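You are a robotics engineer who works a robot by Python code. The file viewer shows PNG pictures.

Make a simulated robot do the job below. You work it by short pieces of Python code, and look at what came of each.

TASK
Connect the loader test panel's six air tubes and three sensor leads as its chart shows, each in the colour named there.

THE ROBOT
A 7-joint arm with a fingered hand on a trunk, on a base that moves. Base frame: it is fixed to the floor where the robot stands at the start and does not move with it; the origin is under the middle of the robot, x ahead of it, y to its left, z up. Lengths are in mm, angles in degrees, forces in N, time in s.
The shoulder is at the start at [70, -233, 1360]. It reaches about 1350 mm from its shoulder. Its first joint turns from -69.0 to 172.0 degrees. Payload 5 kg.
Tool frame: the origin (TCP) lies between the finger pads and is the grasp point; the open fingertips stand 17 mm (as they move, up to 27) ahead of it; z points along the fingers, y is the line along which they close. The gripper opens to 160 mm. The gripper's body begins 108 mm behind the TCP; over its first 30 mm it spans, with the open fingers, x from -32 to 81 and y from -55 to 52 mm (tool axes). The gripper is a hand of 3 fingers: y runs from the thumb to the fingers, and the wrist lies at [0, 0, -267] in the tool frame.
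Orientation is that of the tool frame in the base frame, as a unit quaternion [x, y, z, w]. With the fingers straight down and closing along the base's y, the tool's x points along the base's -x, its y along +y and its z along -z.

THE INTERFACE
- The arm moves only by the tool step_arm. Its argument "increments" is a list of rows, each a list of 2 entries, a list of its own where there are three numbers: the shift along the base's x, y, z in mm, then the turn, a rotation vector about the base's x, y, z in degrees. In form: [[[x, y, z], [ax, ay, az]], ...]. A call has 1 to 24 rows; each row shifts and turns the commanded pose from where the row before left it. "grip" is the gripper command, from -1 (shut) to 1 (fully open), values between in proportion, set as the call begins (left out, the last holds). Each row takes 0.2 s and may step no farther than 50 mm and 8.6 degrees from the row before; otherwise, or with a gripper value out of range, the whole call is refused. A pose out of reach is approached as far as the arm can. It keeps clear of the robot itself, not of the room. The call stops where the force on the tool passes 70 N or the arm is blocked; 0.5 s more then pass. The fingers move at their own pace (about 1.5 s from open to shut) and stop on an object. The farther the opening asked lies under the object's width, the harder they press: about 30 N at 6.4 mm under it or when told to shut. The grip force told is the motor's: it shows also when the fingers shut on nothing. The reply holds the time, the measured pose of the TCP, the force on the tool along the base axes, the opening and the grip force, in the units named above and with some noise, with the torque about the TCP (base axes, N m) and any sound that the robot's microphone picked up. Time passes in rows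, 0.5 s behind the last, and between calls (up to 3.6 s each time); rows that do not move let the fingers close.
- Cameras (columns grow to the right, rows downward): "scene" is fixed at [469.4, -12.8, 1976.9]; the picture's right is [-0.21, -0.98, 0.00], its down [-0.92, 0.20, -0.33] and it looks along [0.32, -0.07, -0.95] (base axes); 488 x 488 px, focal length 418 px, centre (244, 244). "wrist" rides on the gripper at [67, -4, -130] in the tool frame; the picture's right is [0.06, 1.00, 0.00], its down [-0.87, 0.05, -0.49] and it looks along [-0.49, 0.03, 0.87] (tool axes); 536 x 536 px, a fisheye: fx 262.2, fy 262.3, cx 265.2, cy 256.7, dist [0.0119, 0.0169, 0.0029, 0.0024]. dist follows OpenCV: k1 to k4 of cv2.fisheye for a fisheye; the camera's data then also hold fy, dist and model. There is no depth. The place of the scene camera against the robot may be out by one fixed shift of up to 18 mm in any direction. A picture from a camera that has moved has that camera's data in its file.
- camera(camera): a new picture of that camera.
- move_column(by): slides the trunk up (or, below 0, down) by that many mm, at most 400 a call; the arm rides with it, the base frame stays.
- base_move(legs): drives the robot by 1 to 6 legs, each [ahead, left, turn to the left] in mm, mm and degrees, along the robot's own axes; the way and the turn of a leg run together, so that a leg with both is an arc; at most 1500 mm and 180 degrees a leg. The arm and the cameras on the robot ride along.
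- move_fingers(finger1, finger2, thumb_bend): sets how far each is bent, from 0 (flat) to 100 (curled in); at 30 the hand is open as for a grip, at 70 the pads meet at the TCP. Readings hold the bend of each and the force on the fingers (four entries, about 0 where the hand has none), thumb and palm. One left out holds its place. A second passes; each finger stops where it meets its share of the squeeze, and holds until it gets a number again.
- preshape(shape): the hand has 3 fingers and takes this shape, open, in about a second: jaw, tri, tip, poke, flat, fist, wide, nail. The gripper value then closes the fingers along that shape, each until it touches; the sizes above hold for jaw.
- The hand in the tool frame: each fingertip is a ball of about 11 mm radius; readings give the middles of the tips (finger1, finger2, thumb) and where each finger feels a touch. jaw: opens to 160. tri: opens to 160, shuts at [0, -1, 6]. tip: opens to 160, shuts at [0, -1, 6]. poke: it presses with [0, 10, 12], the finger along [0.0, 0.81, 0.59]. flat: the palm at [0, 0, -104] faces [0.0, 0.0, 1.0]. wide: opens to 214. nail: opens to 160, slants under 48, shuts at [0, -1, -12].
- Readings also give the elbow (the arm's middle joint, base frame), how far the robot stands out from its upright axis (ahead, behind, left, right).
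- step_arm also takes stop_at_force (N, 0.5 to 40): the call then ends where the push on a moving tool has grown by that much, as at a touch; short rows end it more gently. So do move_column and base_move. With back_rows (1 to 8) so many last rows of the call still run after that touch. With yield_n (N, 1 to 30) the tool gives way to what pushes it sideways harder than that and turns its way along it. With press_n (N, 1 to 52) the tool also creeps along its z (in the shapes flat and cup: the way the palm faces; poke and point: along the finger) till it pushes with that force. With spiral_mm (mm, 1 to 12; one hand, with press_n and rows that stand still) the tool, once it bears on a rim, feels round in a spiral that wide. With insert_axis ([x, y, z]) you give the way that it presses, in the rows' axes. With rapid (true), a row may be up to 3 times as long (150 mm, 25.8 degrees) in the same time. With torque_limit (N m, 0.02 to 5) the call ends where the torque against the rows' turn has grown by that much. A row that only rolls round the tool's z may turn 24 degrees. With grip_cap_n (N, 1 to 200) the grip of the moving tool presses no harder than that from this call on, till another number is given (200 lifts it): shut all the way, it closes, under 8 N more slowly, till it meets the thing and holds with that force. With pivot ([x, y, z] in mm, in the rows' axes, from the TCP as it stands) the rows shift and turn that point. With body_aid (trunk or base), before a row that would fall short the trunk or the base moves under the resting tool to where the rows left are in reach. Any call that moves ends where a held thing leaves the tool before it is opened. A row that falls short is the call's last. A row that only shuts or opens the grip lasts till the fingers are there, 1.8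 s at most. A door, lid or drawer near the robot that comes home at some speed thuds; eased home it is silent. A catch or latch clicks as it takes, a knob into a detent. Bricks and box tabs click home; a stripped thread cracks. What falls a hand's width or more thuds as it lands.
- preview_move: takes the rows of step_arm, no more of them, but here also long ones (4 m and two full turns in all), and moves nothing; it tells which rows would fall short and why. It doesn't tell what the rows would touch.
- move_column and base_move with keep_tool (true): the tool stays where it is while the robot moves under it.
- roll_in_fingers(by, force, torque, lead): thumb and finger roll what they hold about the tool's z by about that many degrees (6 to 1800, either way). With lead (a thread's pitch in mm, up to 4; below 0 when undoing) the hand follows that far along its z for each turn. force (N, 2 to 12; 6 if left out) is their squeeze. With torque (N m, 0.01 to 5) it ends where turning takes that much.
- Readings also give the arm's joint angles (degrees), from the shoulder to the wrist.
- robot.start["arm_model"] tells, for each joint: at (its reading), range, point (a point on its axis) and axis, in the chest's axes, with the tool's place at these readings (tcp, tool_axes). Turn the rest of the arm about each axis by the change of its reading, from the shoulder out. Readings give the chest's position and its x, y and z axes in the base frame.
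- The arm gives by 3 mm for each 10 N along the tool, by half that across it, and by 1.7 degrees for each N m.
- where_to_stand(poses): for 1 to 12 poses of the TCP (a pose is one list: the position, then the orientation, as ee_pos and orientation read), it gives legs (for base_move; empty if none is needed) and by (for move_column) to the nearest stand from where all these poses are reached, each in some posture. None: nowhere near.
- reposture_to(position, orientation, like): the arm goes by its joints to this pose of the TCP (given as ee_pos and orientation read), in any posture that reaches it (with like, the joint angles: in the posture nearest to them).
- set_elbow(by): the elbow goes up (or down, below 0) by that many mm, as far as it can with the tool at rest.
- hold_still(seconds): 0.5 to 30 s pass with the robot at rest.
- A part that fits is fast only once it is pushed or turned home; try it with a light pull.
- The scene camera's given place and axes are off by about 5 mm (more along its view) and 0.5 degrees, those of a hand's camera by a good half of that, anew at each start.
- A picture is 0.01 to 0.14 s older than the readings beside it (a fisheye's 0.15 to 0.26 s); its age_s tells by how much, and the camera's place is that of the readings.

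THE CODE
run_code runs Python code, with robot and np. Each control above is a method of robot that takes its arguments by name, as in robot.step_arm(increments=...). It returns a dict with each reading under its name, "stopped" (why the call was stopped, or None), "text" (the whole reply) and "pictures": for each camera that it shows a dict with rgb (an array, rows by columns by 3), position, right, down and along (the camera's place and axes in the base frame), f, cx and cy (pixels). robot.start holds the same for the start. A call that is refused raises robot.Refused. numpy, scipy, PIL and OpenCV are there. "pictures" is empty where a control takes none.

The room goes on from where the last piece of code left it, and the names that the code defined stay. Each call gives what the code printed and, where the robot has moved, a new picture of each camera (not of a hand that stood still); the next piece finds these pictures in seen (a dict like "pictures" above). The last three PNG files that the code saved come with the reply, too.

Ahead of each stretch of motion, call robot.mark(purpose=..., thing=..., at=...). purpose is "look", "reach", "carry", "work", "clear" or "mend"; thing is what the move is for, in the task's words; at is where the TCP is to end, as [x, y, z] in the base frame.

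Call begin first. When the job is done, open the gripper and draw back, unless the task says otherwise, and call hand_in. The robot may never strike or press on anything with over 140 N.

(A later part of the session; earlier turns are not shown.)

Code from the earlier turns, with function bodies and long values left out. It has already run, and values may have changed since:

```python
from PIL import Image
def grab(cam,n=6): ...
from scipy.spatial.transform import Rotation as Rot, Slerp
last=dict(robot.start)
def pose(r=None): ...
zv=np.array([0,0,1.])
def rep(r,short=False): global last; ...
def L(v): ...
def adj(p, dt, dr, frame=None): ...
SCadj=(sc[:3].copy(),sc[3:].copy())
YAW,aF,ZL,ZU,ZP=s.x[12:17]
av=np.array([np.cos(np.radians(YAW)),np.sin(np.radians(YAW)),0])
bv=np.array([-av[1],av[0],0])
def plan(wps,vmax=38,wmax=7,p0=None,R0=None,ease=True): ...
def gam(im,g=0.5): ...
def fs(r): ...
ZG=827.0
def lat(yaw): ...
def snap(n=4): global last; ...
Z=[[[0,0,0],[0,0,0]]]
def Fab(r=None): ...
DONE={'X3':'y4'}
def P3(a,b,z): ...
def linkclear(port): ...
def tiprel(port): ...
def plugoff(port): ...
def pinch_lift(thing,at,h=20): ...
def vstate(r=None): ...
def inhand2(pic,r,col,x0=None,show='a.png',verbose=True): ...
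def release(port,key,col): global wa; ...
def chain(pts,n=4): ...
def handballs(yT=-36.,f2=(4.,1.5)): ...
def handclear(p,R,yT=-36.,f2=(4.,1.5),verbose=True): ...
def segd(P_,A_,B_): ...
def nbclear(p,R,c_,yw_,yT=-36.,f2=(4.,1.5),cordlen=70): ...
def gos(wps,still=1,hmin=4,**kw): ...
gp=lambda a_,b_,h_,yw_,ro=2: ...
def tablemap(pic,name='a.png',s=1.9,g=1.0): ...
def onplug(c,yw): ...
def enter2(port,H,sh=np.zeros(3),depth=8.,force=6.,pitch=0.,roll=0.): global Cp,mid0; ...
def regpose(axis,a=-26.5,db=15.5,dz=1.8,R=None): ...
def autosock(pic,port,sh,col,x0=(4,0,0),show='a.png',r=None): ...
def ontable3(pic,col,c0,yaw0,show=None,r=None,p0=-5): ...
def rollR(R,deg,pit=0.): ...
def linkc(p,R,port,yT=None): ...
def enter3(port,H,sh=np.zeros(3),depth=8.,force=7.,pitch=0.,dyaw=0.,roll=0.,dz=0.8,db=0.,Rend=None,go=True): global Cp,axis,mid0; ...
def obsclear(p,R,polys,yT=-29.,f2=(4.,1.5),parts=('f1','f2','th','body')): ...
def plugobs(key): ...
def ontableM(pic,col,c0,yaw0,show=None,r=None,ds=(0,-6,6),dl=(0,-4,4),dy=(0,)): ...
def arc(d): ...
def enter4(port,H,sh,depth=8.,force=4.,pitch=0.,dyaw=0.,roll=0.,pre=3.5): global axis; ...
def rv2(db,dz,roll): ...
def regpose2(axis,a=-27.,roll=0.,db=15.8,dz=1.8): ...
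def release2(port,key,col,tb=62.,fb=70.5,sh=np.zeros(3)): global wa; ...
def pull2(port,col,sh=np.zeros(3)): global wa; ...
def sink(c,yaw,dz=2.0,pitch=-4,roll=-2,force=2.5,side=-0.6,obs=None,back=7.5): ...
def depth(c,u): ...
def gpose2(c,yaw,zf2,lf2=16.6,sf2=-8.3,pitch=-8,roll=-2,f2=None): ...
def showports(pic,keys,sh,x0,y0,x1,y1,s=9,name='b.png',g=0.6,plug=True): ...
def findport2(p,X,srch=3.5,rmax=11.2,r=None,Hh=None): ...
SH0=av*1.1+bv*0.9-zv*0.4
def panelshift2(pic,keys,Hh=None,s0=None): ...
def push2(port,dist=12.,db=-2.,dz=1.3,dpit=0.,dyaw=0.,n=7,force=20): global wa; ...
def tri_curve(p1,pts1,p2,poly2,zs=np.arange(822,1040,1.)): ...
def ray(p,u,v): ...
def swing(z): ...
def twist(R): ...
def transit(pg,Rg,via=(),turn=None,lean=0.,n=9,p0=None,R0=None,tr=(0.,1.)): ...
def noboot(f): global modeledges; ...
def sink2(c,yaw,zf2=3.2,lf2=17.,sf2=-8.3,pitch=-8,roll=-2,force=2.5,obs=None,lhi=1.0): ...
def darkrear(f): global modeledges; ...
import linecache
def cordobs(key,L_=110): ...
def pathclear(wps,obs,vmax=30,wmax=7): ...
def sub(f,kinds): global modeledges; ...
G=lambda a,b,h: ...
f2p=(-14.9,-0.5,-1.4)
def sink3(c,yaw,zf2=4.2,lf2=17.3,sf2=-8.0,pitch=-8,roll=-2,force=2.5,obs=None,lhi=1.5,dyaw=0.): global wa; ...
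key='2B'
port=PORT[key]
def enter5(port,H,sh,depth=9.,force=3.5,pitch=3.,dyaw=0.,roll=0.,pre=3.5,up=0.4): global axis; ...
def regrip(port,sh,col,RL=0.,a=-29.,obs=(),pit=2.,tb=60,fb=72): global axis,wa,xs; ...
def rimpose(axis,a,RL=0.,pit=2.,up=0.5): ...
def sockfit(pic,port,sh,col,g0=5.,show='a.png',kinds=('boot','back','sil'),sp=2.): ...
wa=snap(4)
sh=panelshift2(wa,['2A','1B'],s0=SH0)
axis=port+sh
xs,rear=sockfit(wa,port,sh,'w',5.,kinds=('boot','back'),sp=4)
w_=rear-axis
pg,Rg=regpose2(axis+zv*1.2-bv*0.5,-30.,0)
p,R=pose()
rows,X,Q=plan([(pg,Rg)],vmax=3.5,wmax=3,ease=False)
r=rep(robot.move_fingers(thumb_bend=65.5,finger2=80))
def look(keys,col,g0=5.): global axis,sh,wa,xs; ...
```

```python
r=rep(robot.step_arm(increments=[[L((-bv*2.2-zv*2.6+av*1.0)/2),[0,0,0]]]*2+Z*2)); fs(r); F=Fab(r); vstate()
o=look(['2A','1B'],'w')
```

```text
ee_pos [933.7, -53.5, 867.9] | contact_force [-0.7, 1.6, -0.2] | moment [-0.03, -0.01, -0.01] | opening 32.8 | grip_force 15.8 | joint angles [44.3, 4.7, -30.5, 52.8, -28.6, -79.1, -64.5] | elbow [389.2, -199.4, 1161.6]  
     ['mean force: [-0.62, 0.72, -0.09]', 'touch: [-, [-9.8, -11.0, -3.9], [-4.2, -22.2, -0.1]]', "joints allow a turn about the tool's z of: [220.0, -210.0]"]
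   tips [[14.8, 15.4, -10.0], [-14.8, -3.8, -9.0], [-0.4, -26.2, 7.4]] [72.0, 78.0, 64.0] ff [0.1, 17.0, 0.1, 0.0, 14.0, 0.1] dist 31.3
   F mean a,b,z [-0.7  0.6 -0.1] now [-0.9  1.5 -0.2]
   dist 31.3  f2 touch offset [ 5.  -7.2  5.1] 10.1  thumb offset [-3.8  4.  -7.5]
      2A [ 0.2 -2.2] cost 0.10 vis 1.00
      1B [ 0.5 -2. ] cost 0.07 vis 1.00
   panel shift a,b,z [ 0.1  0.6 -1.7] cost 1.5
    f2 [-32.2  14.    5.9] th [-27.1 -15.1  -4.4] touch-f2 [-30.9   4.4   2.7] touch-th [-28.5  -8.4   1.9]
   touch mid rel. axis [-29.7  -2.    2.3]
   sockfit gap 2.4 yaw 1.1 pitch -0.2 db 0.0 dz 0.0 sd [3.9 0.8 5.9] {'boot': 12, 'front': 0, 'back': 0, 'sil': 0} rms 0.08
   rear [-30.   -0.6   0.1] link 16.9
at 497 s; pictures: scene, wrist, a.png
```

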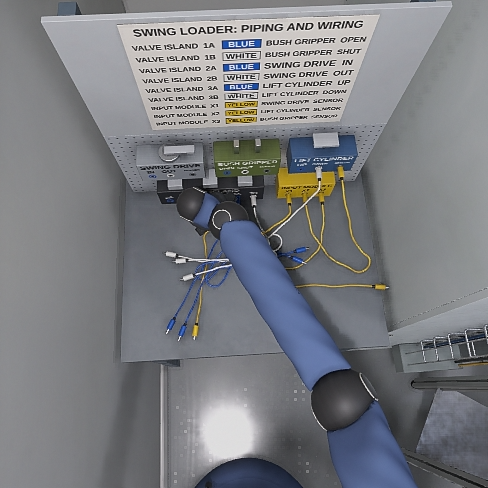

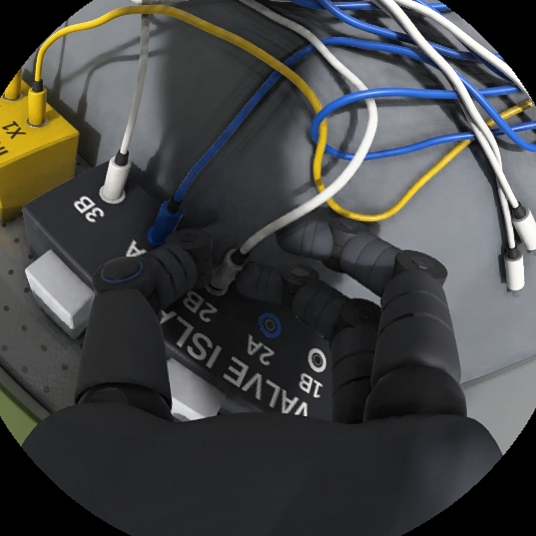

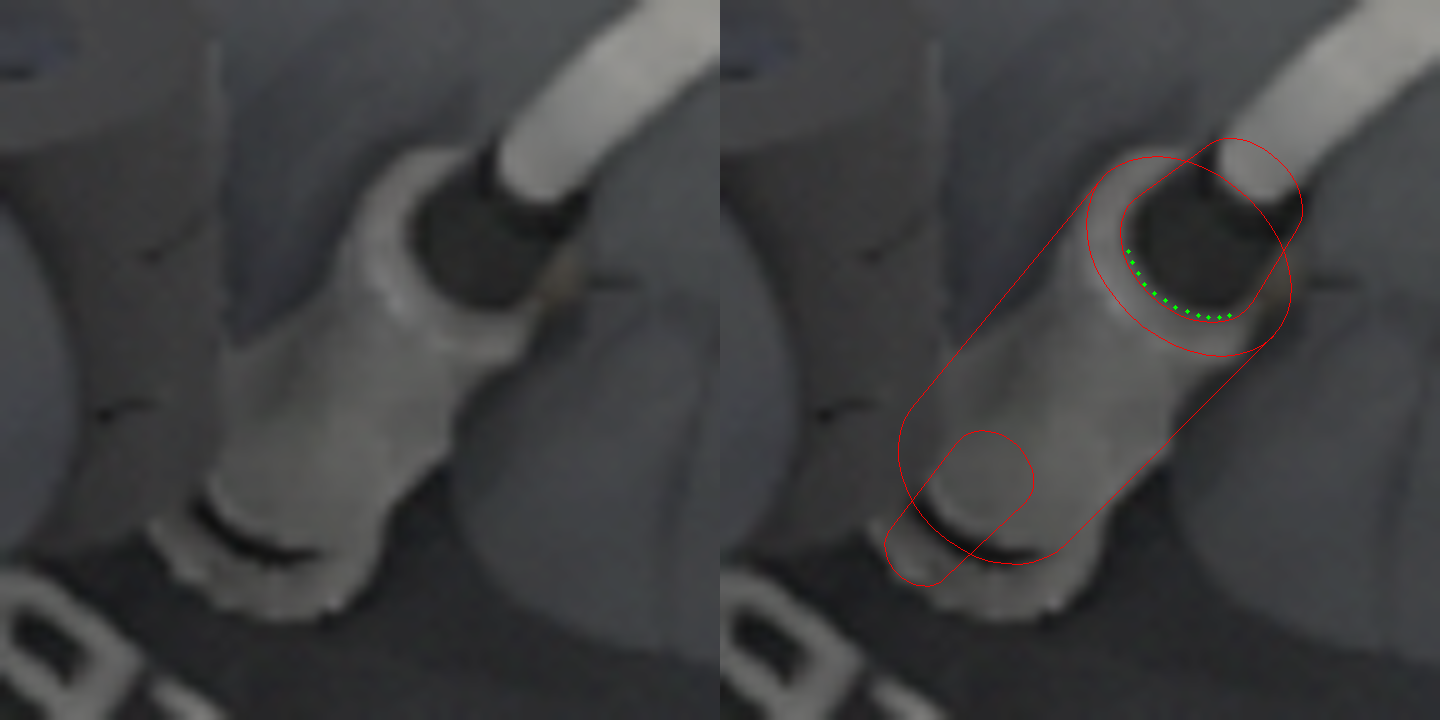

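```python
robot.mark(purpose='work',thing='white tube end home into VALVE ISLAND 2B',at=L(pose()[0]+av*8))
rows=[[L(av*1.5-zv*0.7+bv*0.3),[0,0,0]]]+[[L((av*10.5-bv*1.0+zv*0.0)/6),[0,0,0]]]*6+Z*2
r=rep(robot.step_arm(increments=rows,stop_at_force=20)); fs(r); F=Fab(r); vstate()
o=look(['2A','1B'],'w',1.)
```

```text
ee_pos [942.7, -57.0, 866.5] | contact_force [-12.3, 4.3, 0.2] | moment [-0.04, -0.11, -0.08] | opening 31.8 | grip_force 19.2 | joint angles [45.6, 4.5, -31.1, 50.2, -27.9, -77.6, -64.8] | elbow [393.3, -194.4, 1172.4]  
     ['mean force: [-12.22, 3.14, 0.32]', 'touch: [-, [-11.2, -8.5, -5.7], [-5.7, -19.9, 1.0]]', "joints allow a turn about the tool's z of: [230.0, -210.0]", 'heard: snap']
   tips [[14.8, 15.4, -10.0], [-15.4, -2.1, -6.3], [-0.3, -24.7, 6.2]] [72.0, 77.0, 65.0] ff [0.0, 19.9, 0.1, 0.1, 18.6, 0.0] dist 29.9
   F mean a,b,z [-12.5   1.3   0.3] now [-12.8   2.4   0.2]
   dist 29.9  f2 touch offset [ 4.2 -6.4  0.6] 7.7  thumb offset [-5.4  4.8 -5.2]
      2A [ 1.5 -1.5] cost 0.14 vis 0.99
   panel shift a,b,z [ 0.1  1.9 -1. ] cost 1.2
    f2 [-22.4  14.2   0.9] th [-19.  -14.8  -5.7] touch-f2 [-22.3   6.5   1.8] touch-th [-18.8  -6.9  -1.6]
   touch mid rel. axis [-20.5  -0.2   0.1]
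   sockfit gap -1.3 yaw 2.3 pitch 0.9 db -0.0 dz -0.0 sd [1.2 0.7 2.2] {'boot': 12, 'front': 0, 'back': 2, 'sil': 0} rms 0.06
   rear [-26.3  -1.2  -0.5] link 8.1
at 499 s; pictures: scene, wrist, a.png
```

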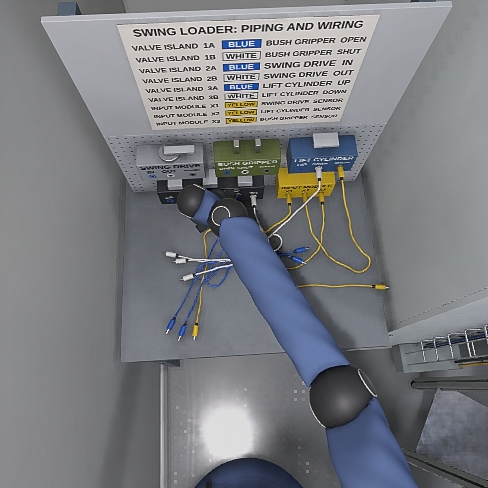

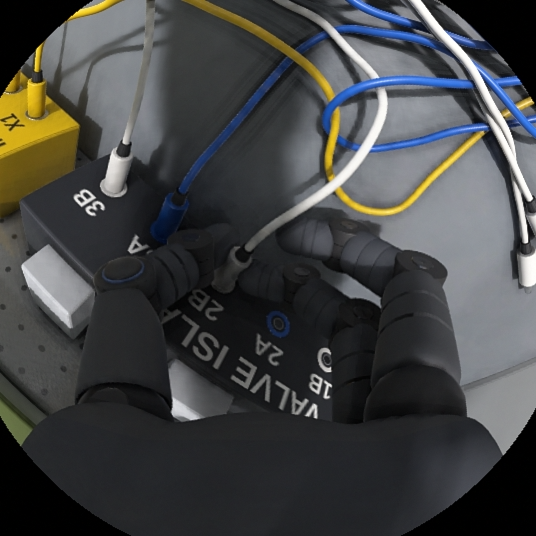

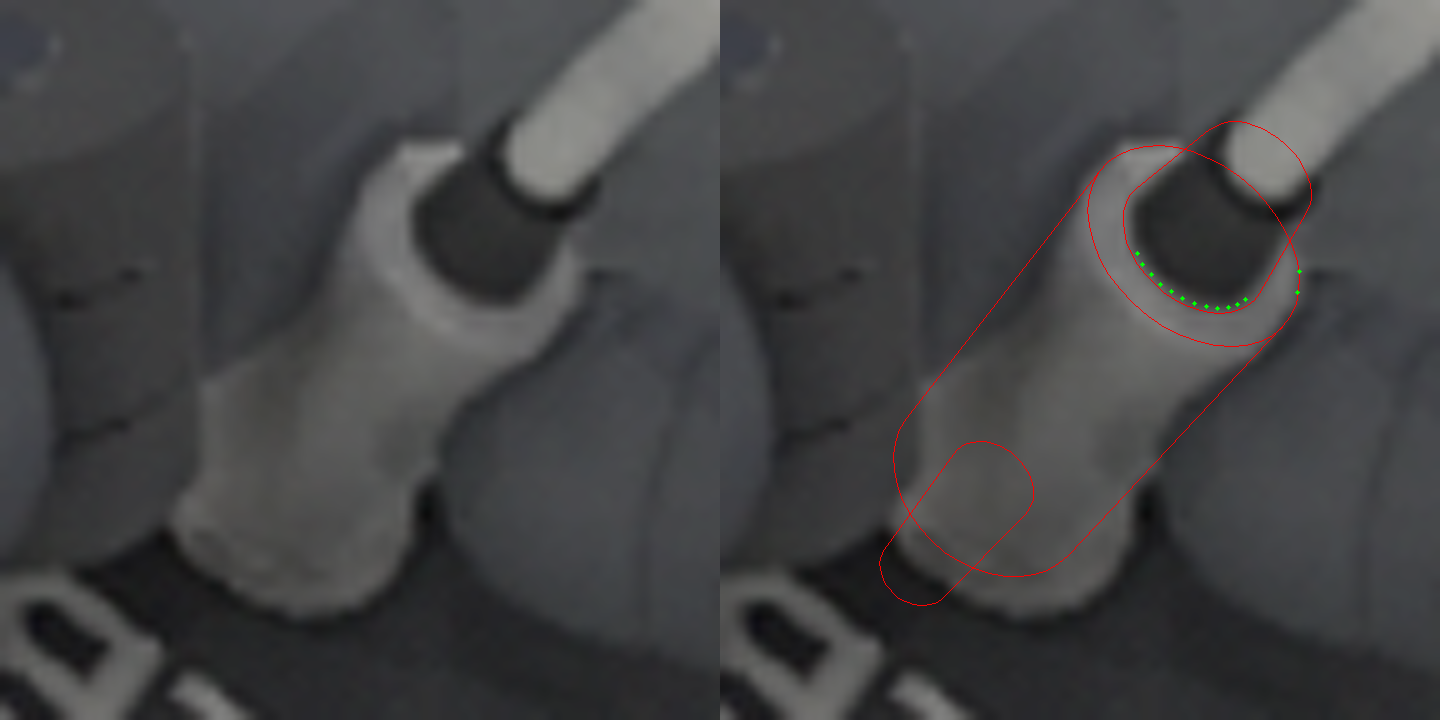

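```python
f=pull2(port,'w',sh); print('pull',f,'link',linkclear(port))
if f>2.5:
    release2(port,key,'w',61.5,71,sh)
    sc=adj(grab('scene',6),*SCadj); tablemap(sc,'c.png')
```

```text
F mean a,b,z [-12.5   1.3   0.3] now [-12.8   2.4   0.2]
ee_pos [940.7, -54.8, 866.2] | contact_force [3.4, -0.6, 0.0] | moment [0.02, 0.04, -0.02] | opening 33.2 | grip_force 17.2 | joint angles [45.2, 4.5, -30.9, 51.1, -28.2, -78.1, -64.6] | elbow [394.2, -194.5, 1167.6]  
     ['mean force: [3.31, -0.69, -0.22]', 'touch: [-, [-11.6, -10.2, -5.8], [-5.2, -22.3, 1.3]]', "joints allow a turn about the tool's z of: [220.0, -210.0]"]
   F mean a,b,z [ 3.4 -0.2 -0.2] now [ 3.5 -0.1  0. ]
    f2 [-23.2  12.3   3.3] th [-20.3 -16.5  -4.2] touch-f2 [-23.2   5.8   4.5] touch-th [-20.   -8.8   0.8]
pull 3.375407848819115 link 9.487298144988067
ee_pos [940.1, -54.6, 866.2] | contact_force [0.0, 0.0, 0.0] | moment [-0.02, -0.01, 0.03] | opening 37.4 | grip_force 0.5 | joint angles [45.1, 4.5, -30.9, 51.2, -28.3, -78.2, -64.6] | elbow [391.6, -196.1, 1169.5]  
     ['mean force: [0.73, 0.09, -0.03]', 'touch: [-, -, [-6.5, -22.3, 0.7]]']
   tips [[14.8, 15.4, -10.0], [-15.0, 8.8, 5.2], [-0.1, -31.0, 5.3]] [72.0, 71.0, 61.0] ff [0.0, 0.0, 0.1, 0.0, 0.3, 0.0] dist 42.5
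   F mean a,b,z [ 0.7  0.2 -0. ] now [0. 0. 0.]
    f2 [-27.3  19.7 -12.7] th [-18.9 -20.6  -2.1] touch-th [-19.6  -9.1   0.3]
at 501 s; pictures: scene, wrist, a.png, b.png, c.png
```

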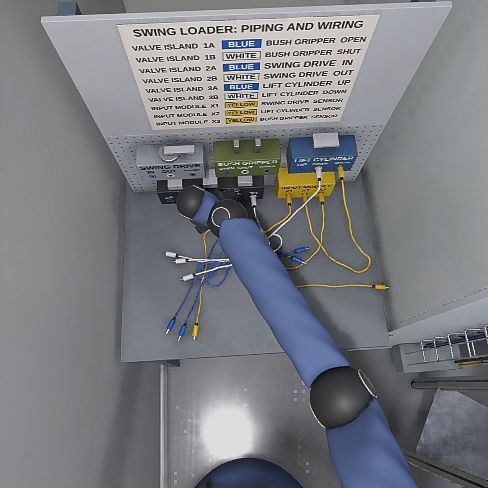

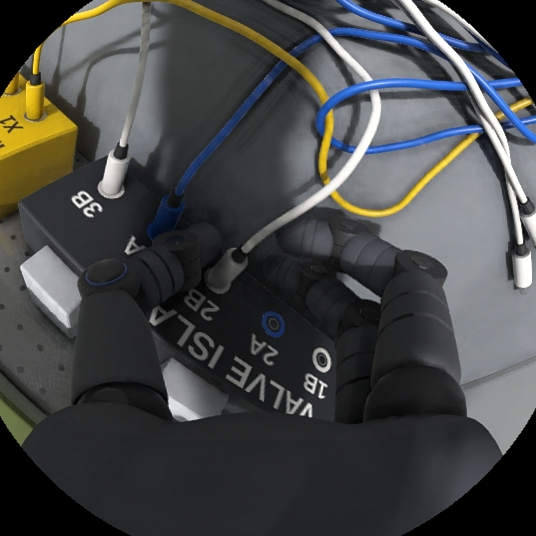

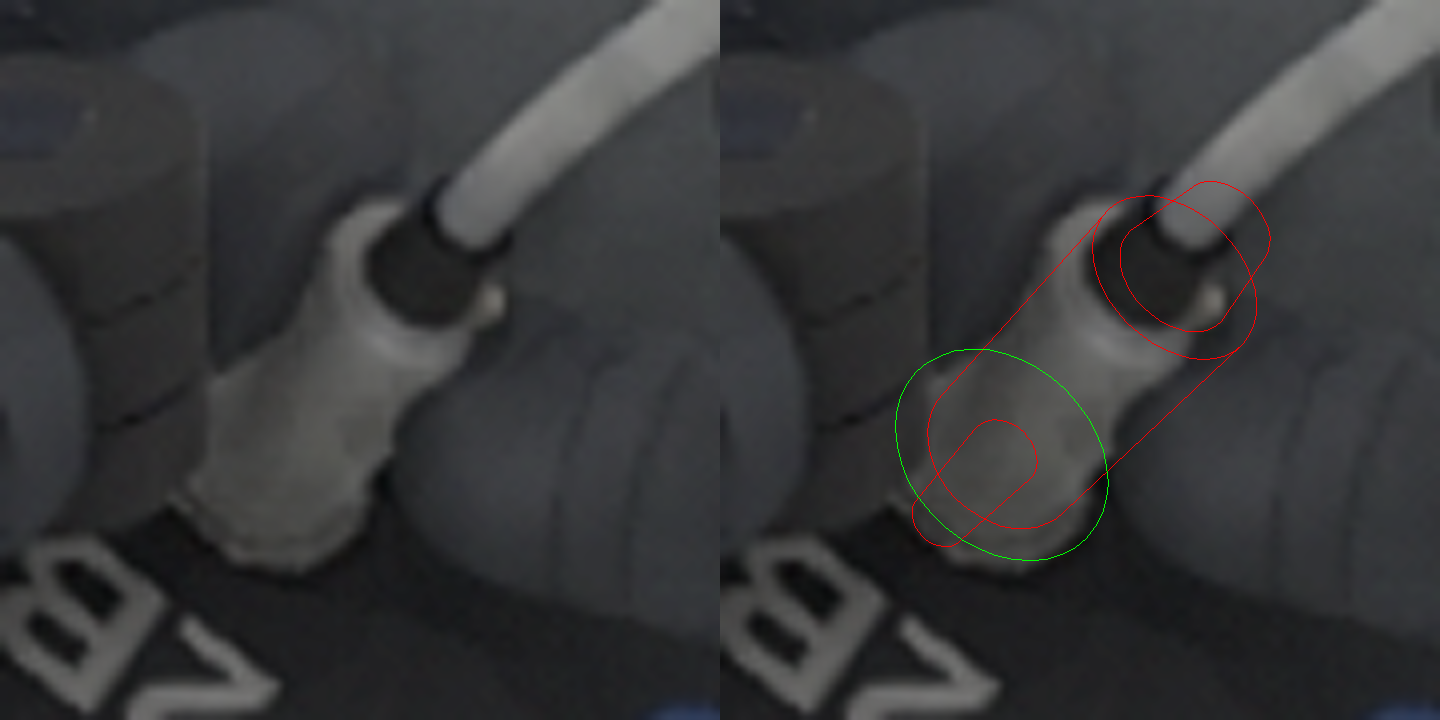

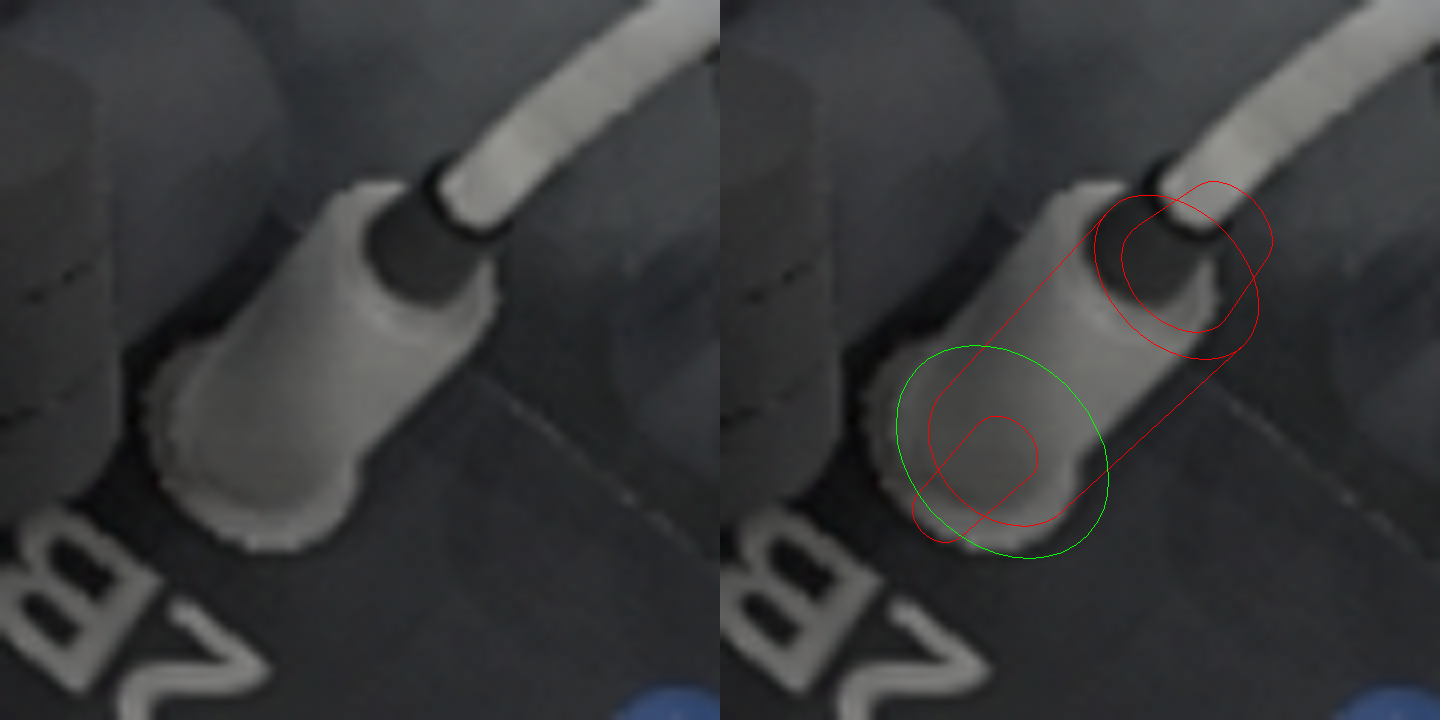

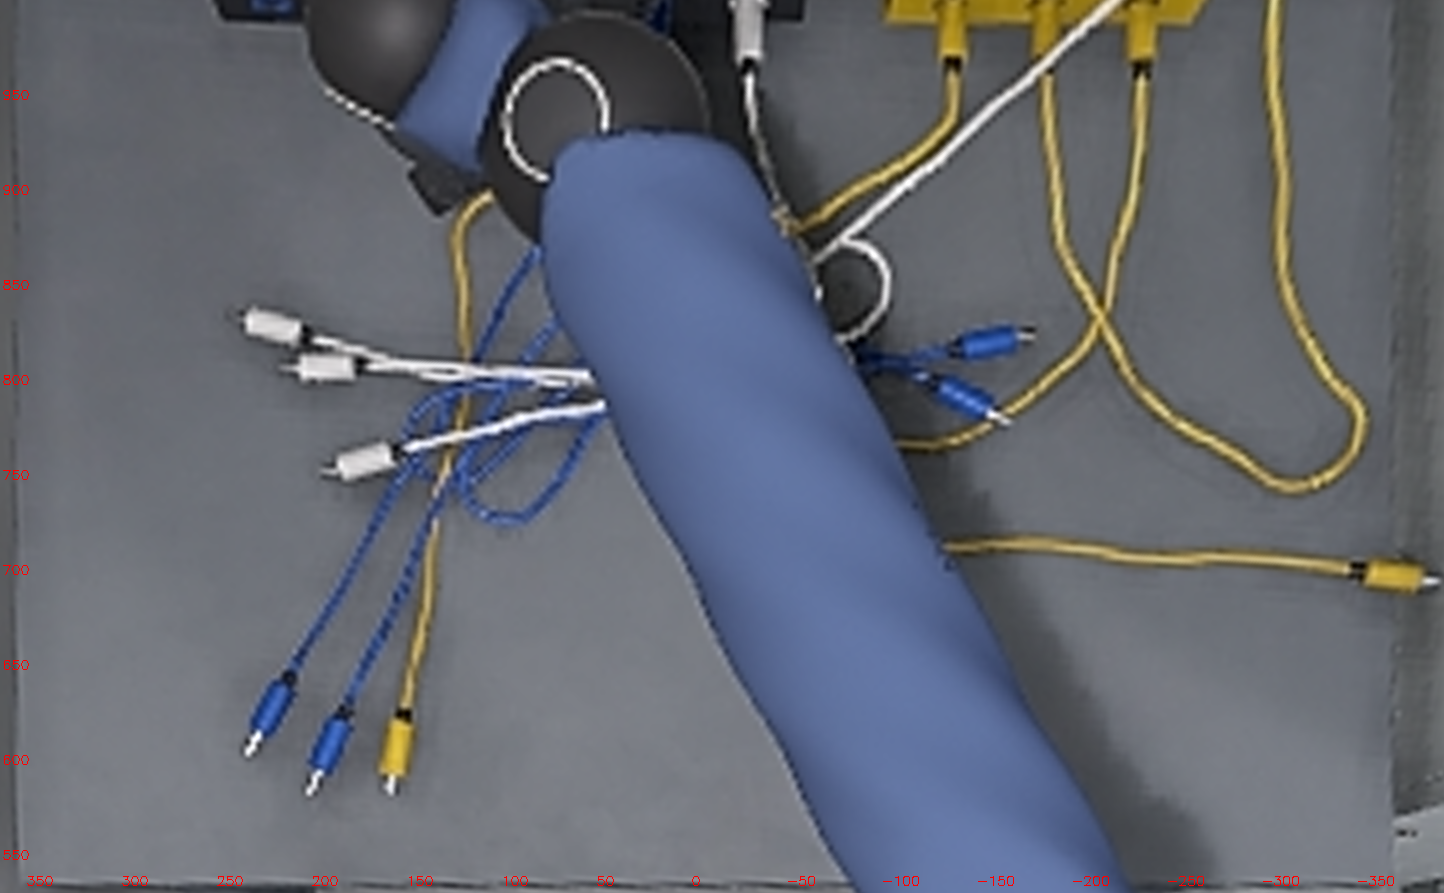

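```python
DONE['2B']='w3'
c=P3(629,225,827); yw=152+YAW-360
p,R=pose()
pg,Rg=gpose2(c,yw,27,17,f2=f2p,roll=2)
w0=(p-av*3+zv*14-bv*0.5,R); w1=(p-av*14+zv*44+bv*3,R)
obs=[*plugobs('3A'),*plugobs('2B')]
wps=[w0,w1]+transit(pg,Rg,via=[P3(830,130,945),P3(700,200,915)],turn=-208,lean=8,n=9,p0=w1[0],R0=R,tr=(0.05,0.97))
X,Q=pathclear(wps,obs,36,8)
r=gos(wps,still=0,vmax=36,wmax=8)
robot.mark(purpose='reach',thing='blue air tube end for VALVE ISLAND 2A',at=L(gpose2(c-lat(yw)*26,yw,4.3,17,f2=f2p)[0]))
r=rep(robot.move_fingers(thumb_bend=58,finger2=75.5)); fs(r)
wa=snap(4); c,yw=ontableM(wa,'b',c,yw,'a.png',r=last); onplug(c,yw)
Image.fromarray(gam(wa['rgb'],0.8)).resize((1072,1072),Image.BICUBIC).save('c.png')
```

```text
obs min [ 8.9 12.9  0.6  5.3] at [0 0 0 0] box 1.9 rows 31
sim end q [  23.   -8.  -22.   79.   61. -108.   61.] min margin 7 min clear 53 rows 31
sim end q [  23.   -8.  -22.   79.   61. -108.   61.] min margin 7 min clear 53 rows 31
   hand clear start 2 min 6 end 95
ee_pos [716.6, 98.4, 913.4] | contact_force [-0.3, -0.6, -0.2] | moment [0.02, 0.0, 0.02] | opening 36.2 | grip_force 0.0 | joint angles [23.9, -6.4, -24.6, 85.1, 44.0, -103.3, 34.6] | elbow [226.9, -92.4, 1044.6]  
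     ["joints allow a turn about the tool's z of: [160.0, -50.0]"]
ee_pos [665.4, 112.3, 851.5] | contact_force [-0.9, 0.4, 0.2] | moment [-0.07, -0.02, 0.0] | opening 36.2 | grip_force 0.1 | joint angles [22.5, -8.5, -23.0, 79.1, 61.1, -107.5, 61.7] | elbow [213.7, -74.6, 1043.5]  
     ["joints allow a turn about the tool's z of: [120.0, -10.0]"]
ee_pos [665.3, 111.3, 851.5] | contact_force [-0.1, 0.0, 0.6] | moment [0.0, -0.01, 0.0] | opening 43.5 | grip_force 0.1 | joint angles [22.5, -8.5, -22.9, 79.0, 61.1, -107.6, 61.6] | elbow [213.7, -74.6, 1043.5]  
     ['mean force: [0.24, -0.09, -0.08]']
   tips [[14.9, 17.6, -8.6], [-14.6, 0.8, -0.5], [-0.2, -37.8, 5.0]] [71.0, 75.0, 57.0] ff [0.2, 0.1, 0.0, 0.1, 0.0, 0.0] dist 41.6
ontableM a,b 625.6 226.8 heading -208.2 pitch -2.3 {'boot': 16, 'front': 17, 'back': 2, 'sil': 26} rms 0.31
   f2 s,l,z [-11.6  17.4  25.7]  th [ -4.4 -23.4  28.8]  hand yaw off 360.1
at 509 s; pictures: scene, wrist, a.png, c.png
```

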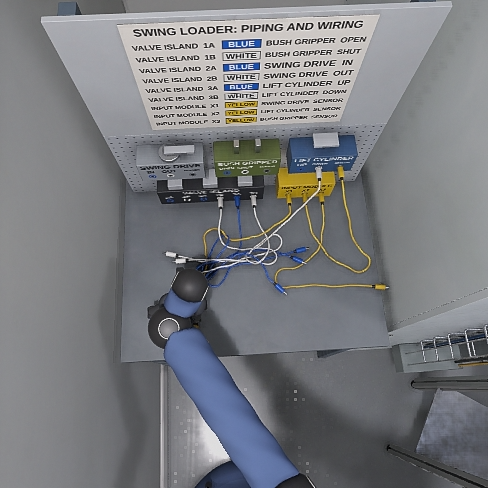

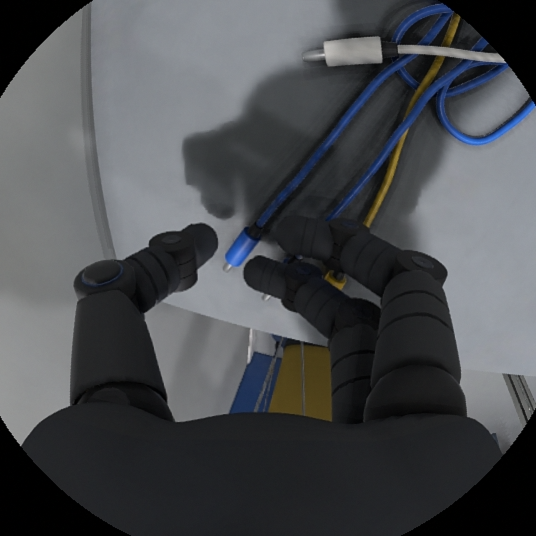

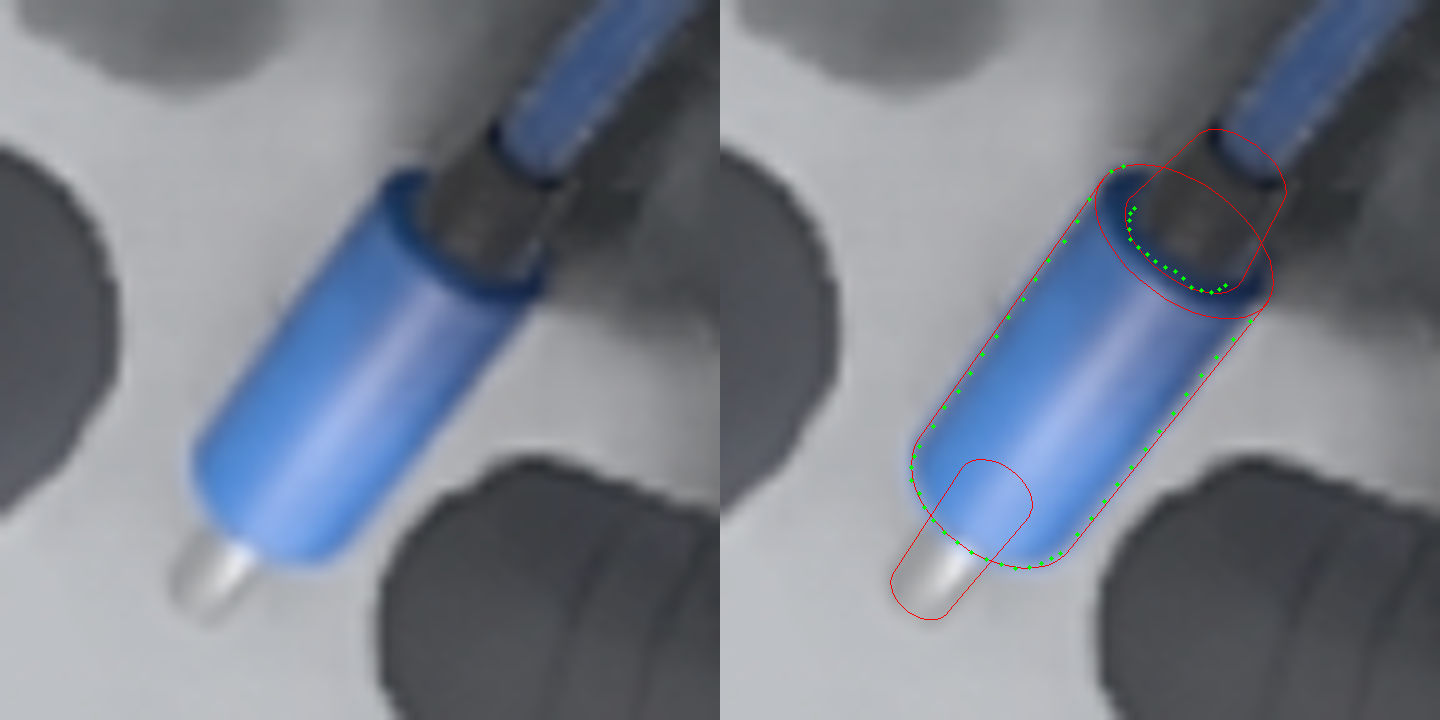

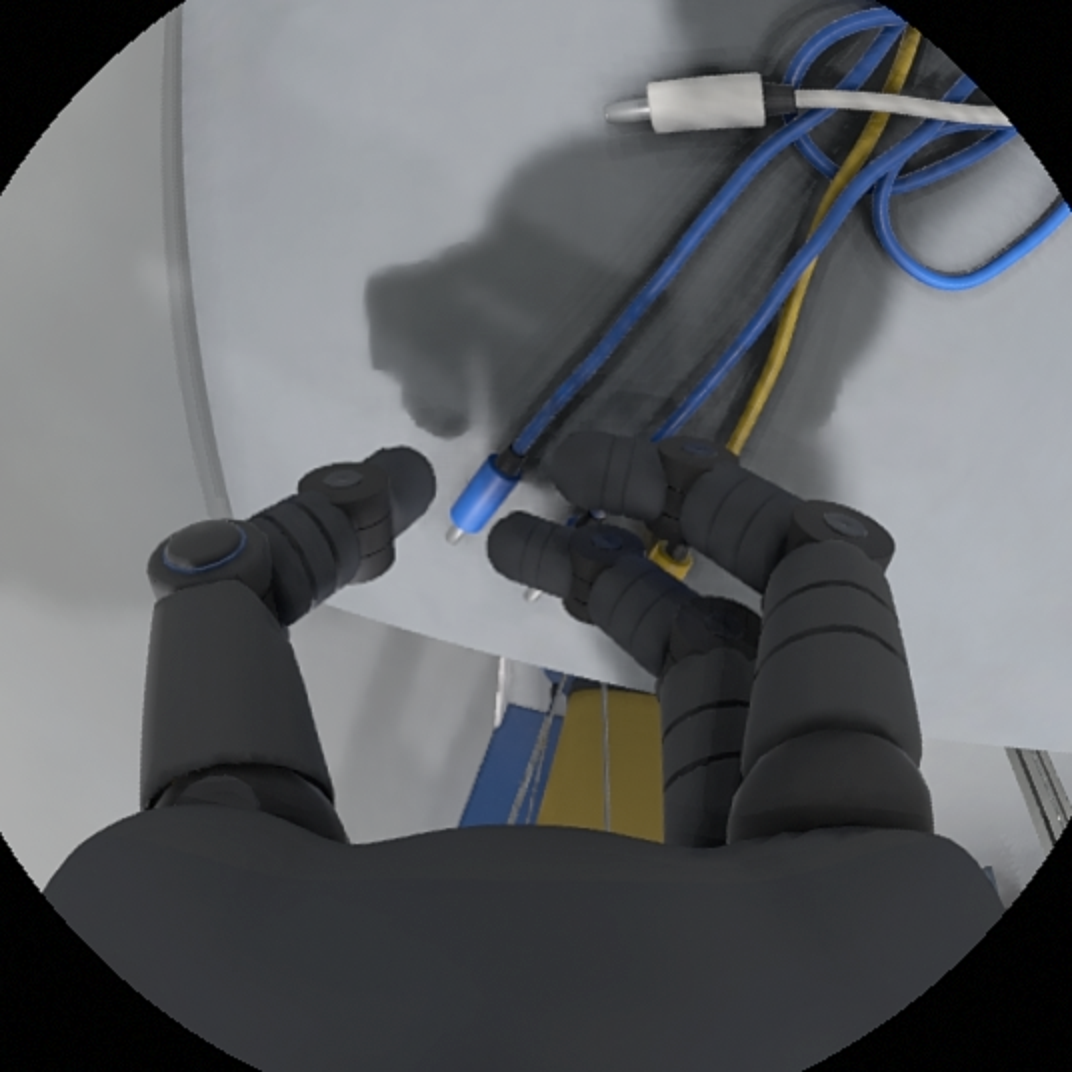

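```python
wa=snap(4); sa=adj(grab('scene',8),*SCadj)
tablemap(sa,'a.png')
Image.fromarray(gam(wa['rgb'],1.0)).resize((1072,1072),Image.LANCZOS).save('b.png')
Image.fromarray(sa['rgb']).resize((976,976),Image.LANCZOS).save('c.png')
```

```text
at 509 s; pictures: a.png, b.png, c.png
```

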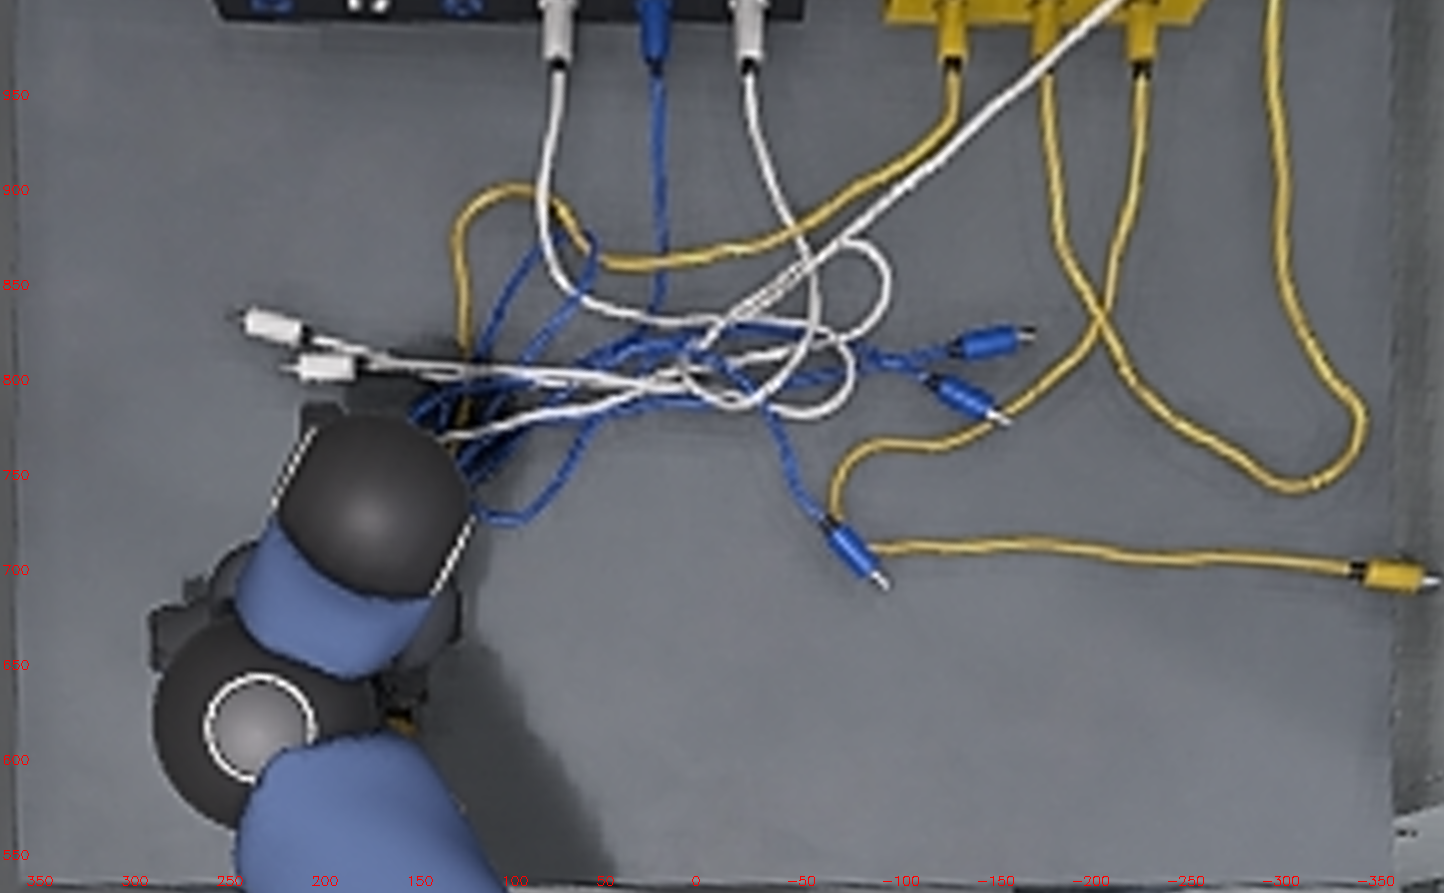

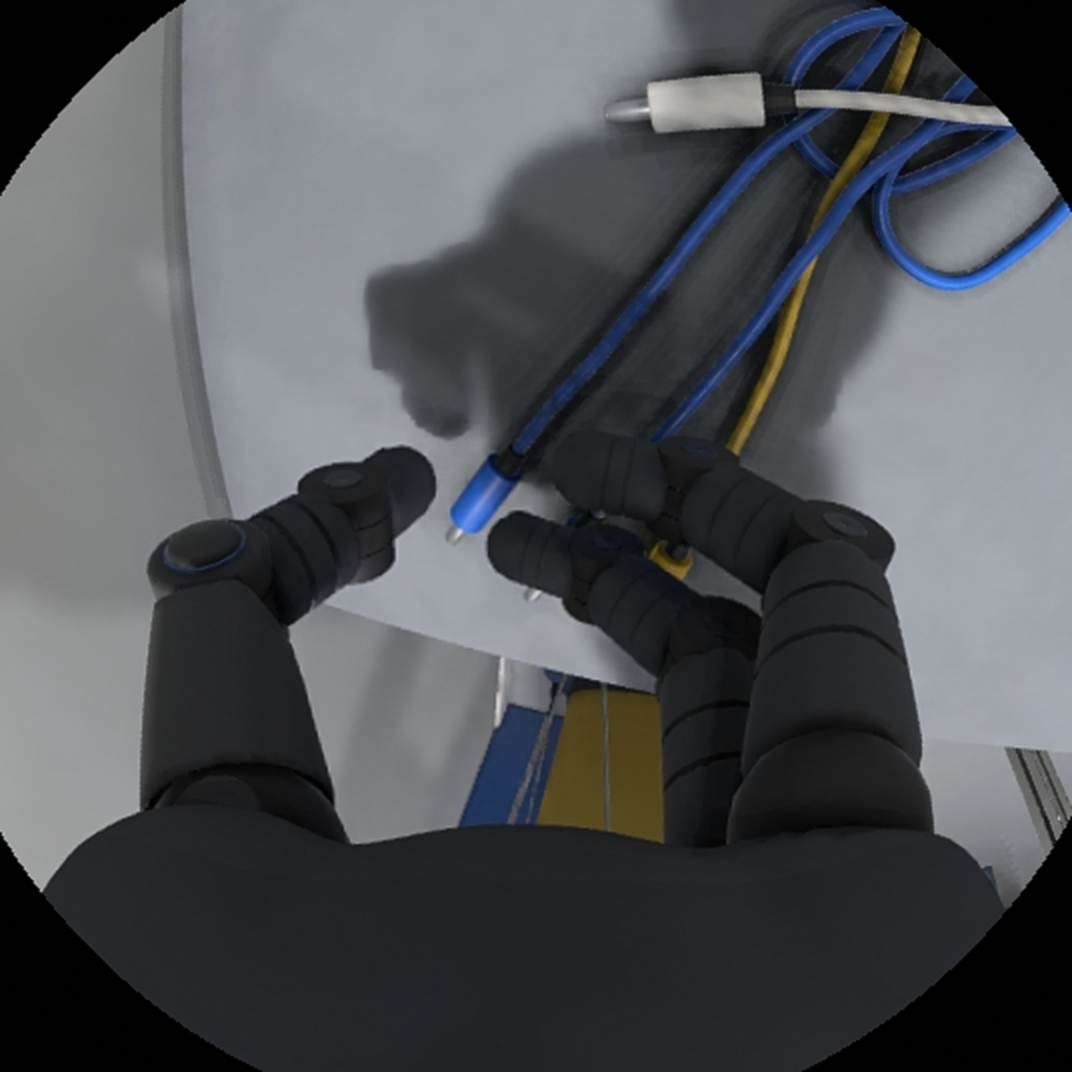

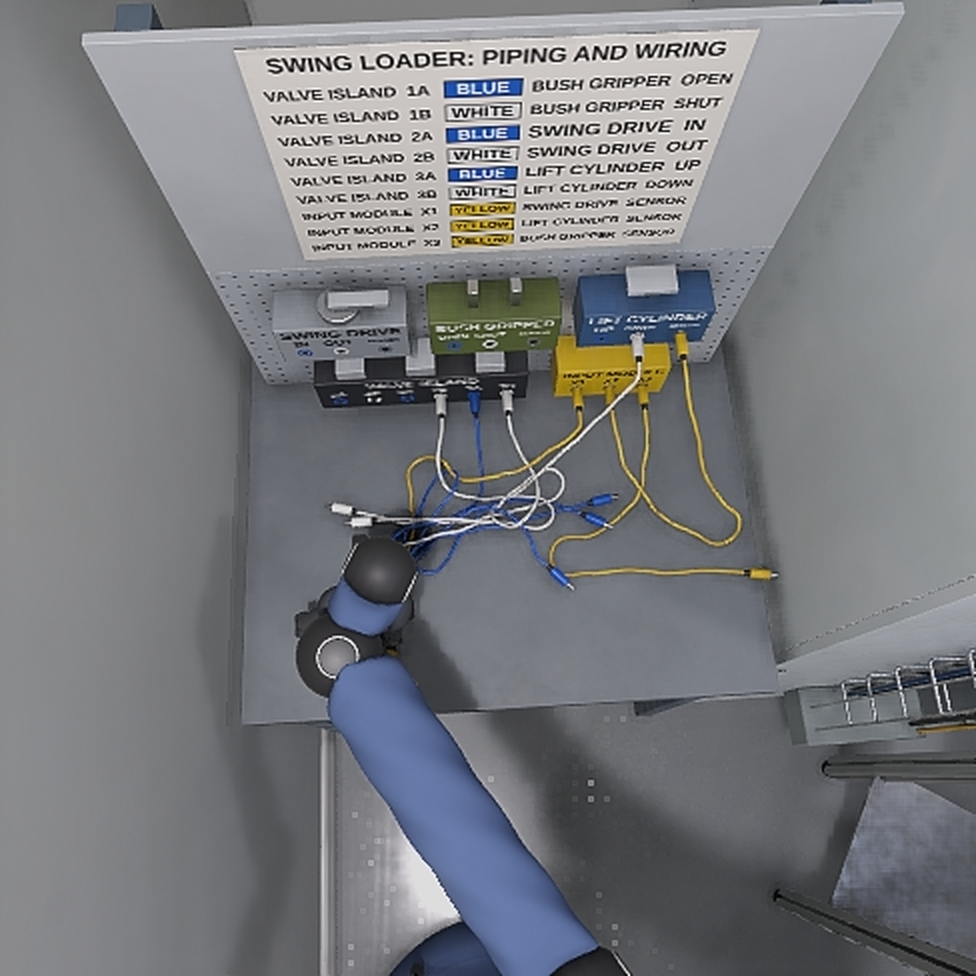

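```python
c,yw=ontableM(wa,'b',c,yw,'a.png',r=last)
onplug(c,yw+360)
cb6=P3(607,194,ZG); yb6=160+YAW
cy5=P3(608,157,ZG); yy5=172+YAW
for roll in (-2,2,6,10):
  for zf2 in (4.2,9):
    for sw in (0,14,26):
        cc=c-lat(yw)*sw
        p_,R_=gpose2(cc,yw,zf2,17.3,-8,-8,roll,f2p)
        print(roll,zf2,sw,'b6',nbclear(p_,R_,cb6,yb6,-37.8,f2p[1:]),'y5',nbclear(p_,R_,cy5,yy5,-37.8,f2p[1:])['f2'],nbclear(p_,R_,cy5,yy5,-37.8,f2p[1:])['f1'])
```

```text
ontableM a,b 625.6 226.8 heading -208.1 pitch -2.1 {'boot': 16, 'front': 17, 'back': 2, 'sil': 26} rms 0.32
   f2 s,l,z [-11.6  17.4  25.7]  th [ -4.4 -23.4  28.8]  hand yaw off 0.0
-2 4.2 0 b6 {'f1': (23.2, -4.1, 2.7), 'f2': (-3.9, -1.3, 1.2), 'th': (41.7, 46.6, 4.9)} y5 (7.0, 10.5, 1.2) (21.9, -0.6, 2.7)
-2 4.2 14 b6 {'f1': (29.4, -4.0, 2.7), 'f2': (4.1, 3.9, 1.2), 'th': (55.5, 60.2, 4.9)} y5 (14.3, 16.0, 1.2) (29.6, 4.7, 2.7)
-2 4.2 26 b6 {'f1': (34.9, 0.7, 2.7), 'f2': (11.1, 9.2, 1.2), 'th': (67.4, 72.0, 4.9)} y5 (20.9, 20.8, 1.2) (36.4, 9.4, 2.7)
-2 9 0 b6 {'f1': (24.3, 0.7, 7.5), 'f2': (-0.3, 2.9, 6.0), 'th': (42.6, 47.5, 9.7)} y5 (11.2, 14.9, 6.0) (23.1, 4.0, 7.5)
-2 9 14 b6 {'f1': (30.4, 0.7, 7.5), 'f2': (7.3, 8.3, 6.0), 'th': (56.2, 61.0, 9.7)} y5 (18.2, 20.3, 6.0) (31.2, 9.1, 7.5)
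-2 9 26 b6 {'f1': (35.8, 5.2, 7.5), 'f2': (14.3, 13.4, 6.0), 'th': (68.0, 72.7, 9.7)} y5 (24.6, 25.0, 6.0) (38.2, 13.6, 7.5)
2 4.2 0 b6 {'f1': (23.2, -3.3, 3.7), 'f2': (-3.2, -0.4, 0.7), 'th': (41.6, 46.4, 1.7)} y5 (9.7, 13.2, 0.7) (22.0, 1.5, 3.7)
2 4.2 14 b6 {'f1': (29.4, -2.3, 3.7), 'f2': (5.3, 5.6, 0.7), 'th': (55.5, 60.2, 1.7)} y5 (17.4, 19.4, 0.7) (30.3, 7.3, 3.7)
2 4.2 26 b6 {'f1': (34.9, 2.8, 3.7), 'f2': (12.7, 11.5, 0.7), 'th': (67.4, 72.0, 1.7)} y5 (24.4, 24.7, 0.7) (37.4, 12.5, 3.7)
2 9 0 b6 {'f1': (24.2, 1.5, 8.5), 'f2': (0.5, 3.7, 5.5), 'th': (42.3, 47.1, 6.5)} y5 (13.9, 17.7, 5.5) (23.4, 6.1, 8.5)
2 9 14 b6 {'f1': (30.5, 2.4, 8.5), 'f2': (8.4, 9.9, 5.5), 'th': (56.0, 60.7, 6.5)} y5 (21.3, 23.6, 5.5) (31.8, 11.7, 8.5)
2 9 26 b6 {'f1': (35.9, 7.3, 8.5), 'f2': (15.6, 15.6, 5.5), 'th': (67.9, 72.5, 6.5)} y5 (28.2, 28.9, 5.5) (39.1, 16.7, 8.5)
6 4.2 0 b6 {'f1': (23.1, -2.4, 3.7), 'f2': (-2.5, 0.4, 0.1), 'th': (41.4, 46.2, -1.7)} y5 (12.4, 16.0, 0.1) (22.3, 3.7, 3.7)
6 4.2 14 b6 {'f1': (29.4, -0.7, 3.7), 'f2': (6.3, 7.3, 0.1), 'th': (55.4, 60.0, -1.7)} y5 (20.5, 22.7, 0.1) (30.9, 10.0, 3.7)
6 4.2 26 b6 {'f1': (34.9, 4.9, 3.7), 'f2': (14.1, 13.7, 0.1), 'th': (67.3, 71.9, -1.7)} y5 (28.0, 28.6, 0.1) (38.4, 15.6, 3.7)
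6 9 0 b6 {'f1': (24.1, 2.4, 8.5), 'f2': (1.2, 4.6, 4.9), 'th': (41.9, 46.7, 3.1)} y5 (16.2, 20.3, 4.9) (23.8, 7.6, 8.5)
6 9 14 b6 {'f1': (30.6, 4.1, 8.5), 'f2': (9.5, 11.6, 4.9), 'th': (55.7, 60.4, 3.1)} y5 (24.4, 27.0, 4.9) (32.6, 14.4, 8.5)
6 9 26 b6 {'f1': (36.1, 8.7, 8.5), 'f2': (17.0, 17.8, 4.9), 'th': (67.6, 72.2, 3.1)} y5 (31.6, 32.8, 4.9) (40.3, 19.9, 8.5)
10 4.2 0 b6 {'f1': (23.0, -1.5, 3.7), 'f2': (-1.8, 1.2, -0.5), 'th': (41.2, 46.0, -5.1)} y5 (14.8, 18.8, -0.5) (22.6, 5.2, 3.7)
10 4.2 14 b6 {'f1': (29.5, 1.0, 3.7), 'f2': (7.4, 9.0, -0.5), 'th': (55.2, 59.8, -5.1)} y5 (23.6, 26.1, -0.5) (31.7, 12.6, 3.7)
10 4.2 26 b6 {'f1': (35.1, 6.3, 3.7), 'f2': (15.5, 15.9, -0.5), 'th': (67.1, 71.7, -5.1)} y5 (31.4, 32.4, -0.5) (39.6, 18.8, 3.7)
10 9 0 b6 {'f1': (24.1, 3.2, 8.5), 'f2': (1.7, 5.4, 4.3), 'th': (41.4, 46.2, -0.3)} y5 (18.4, 22.5, 4.3) (24.4, 9.0, 8.5)
10 9 14 b6 {'f1': (30.7, 5.8, 8.5), 'f2': (10.6, 13.1, 4.3), 'th': (55.3, 60.0, -0.3)} y5 (27.1, 30.1, 4.3) (33.6, 16.5, 8.5)
10 9 26 b6 {'f1': (36.3, 10.1, 8.5), 'f2': (18.5, 20.0, 4.3), 'th': (67.3, 71.8, -0.3)} y5 (34.8, 36.5, 4.3) (41.6, 22.7, 8.5)
at 509 s; pictures: a.png
```

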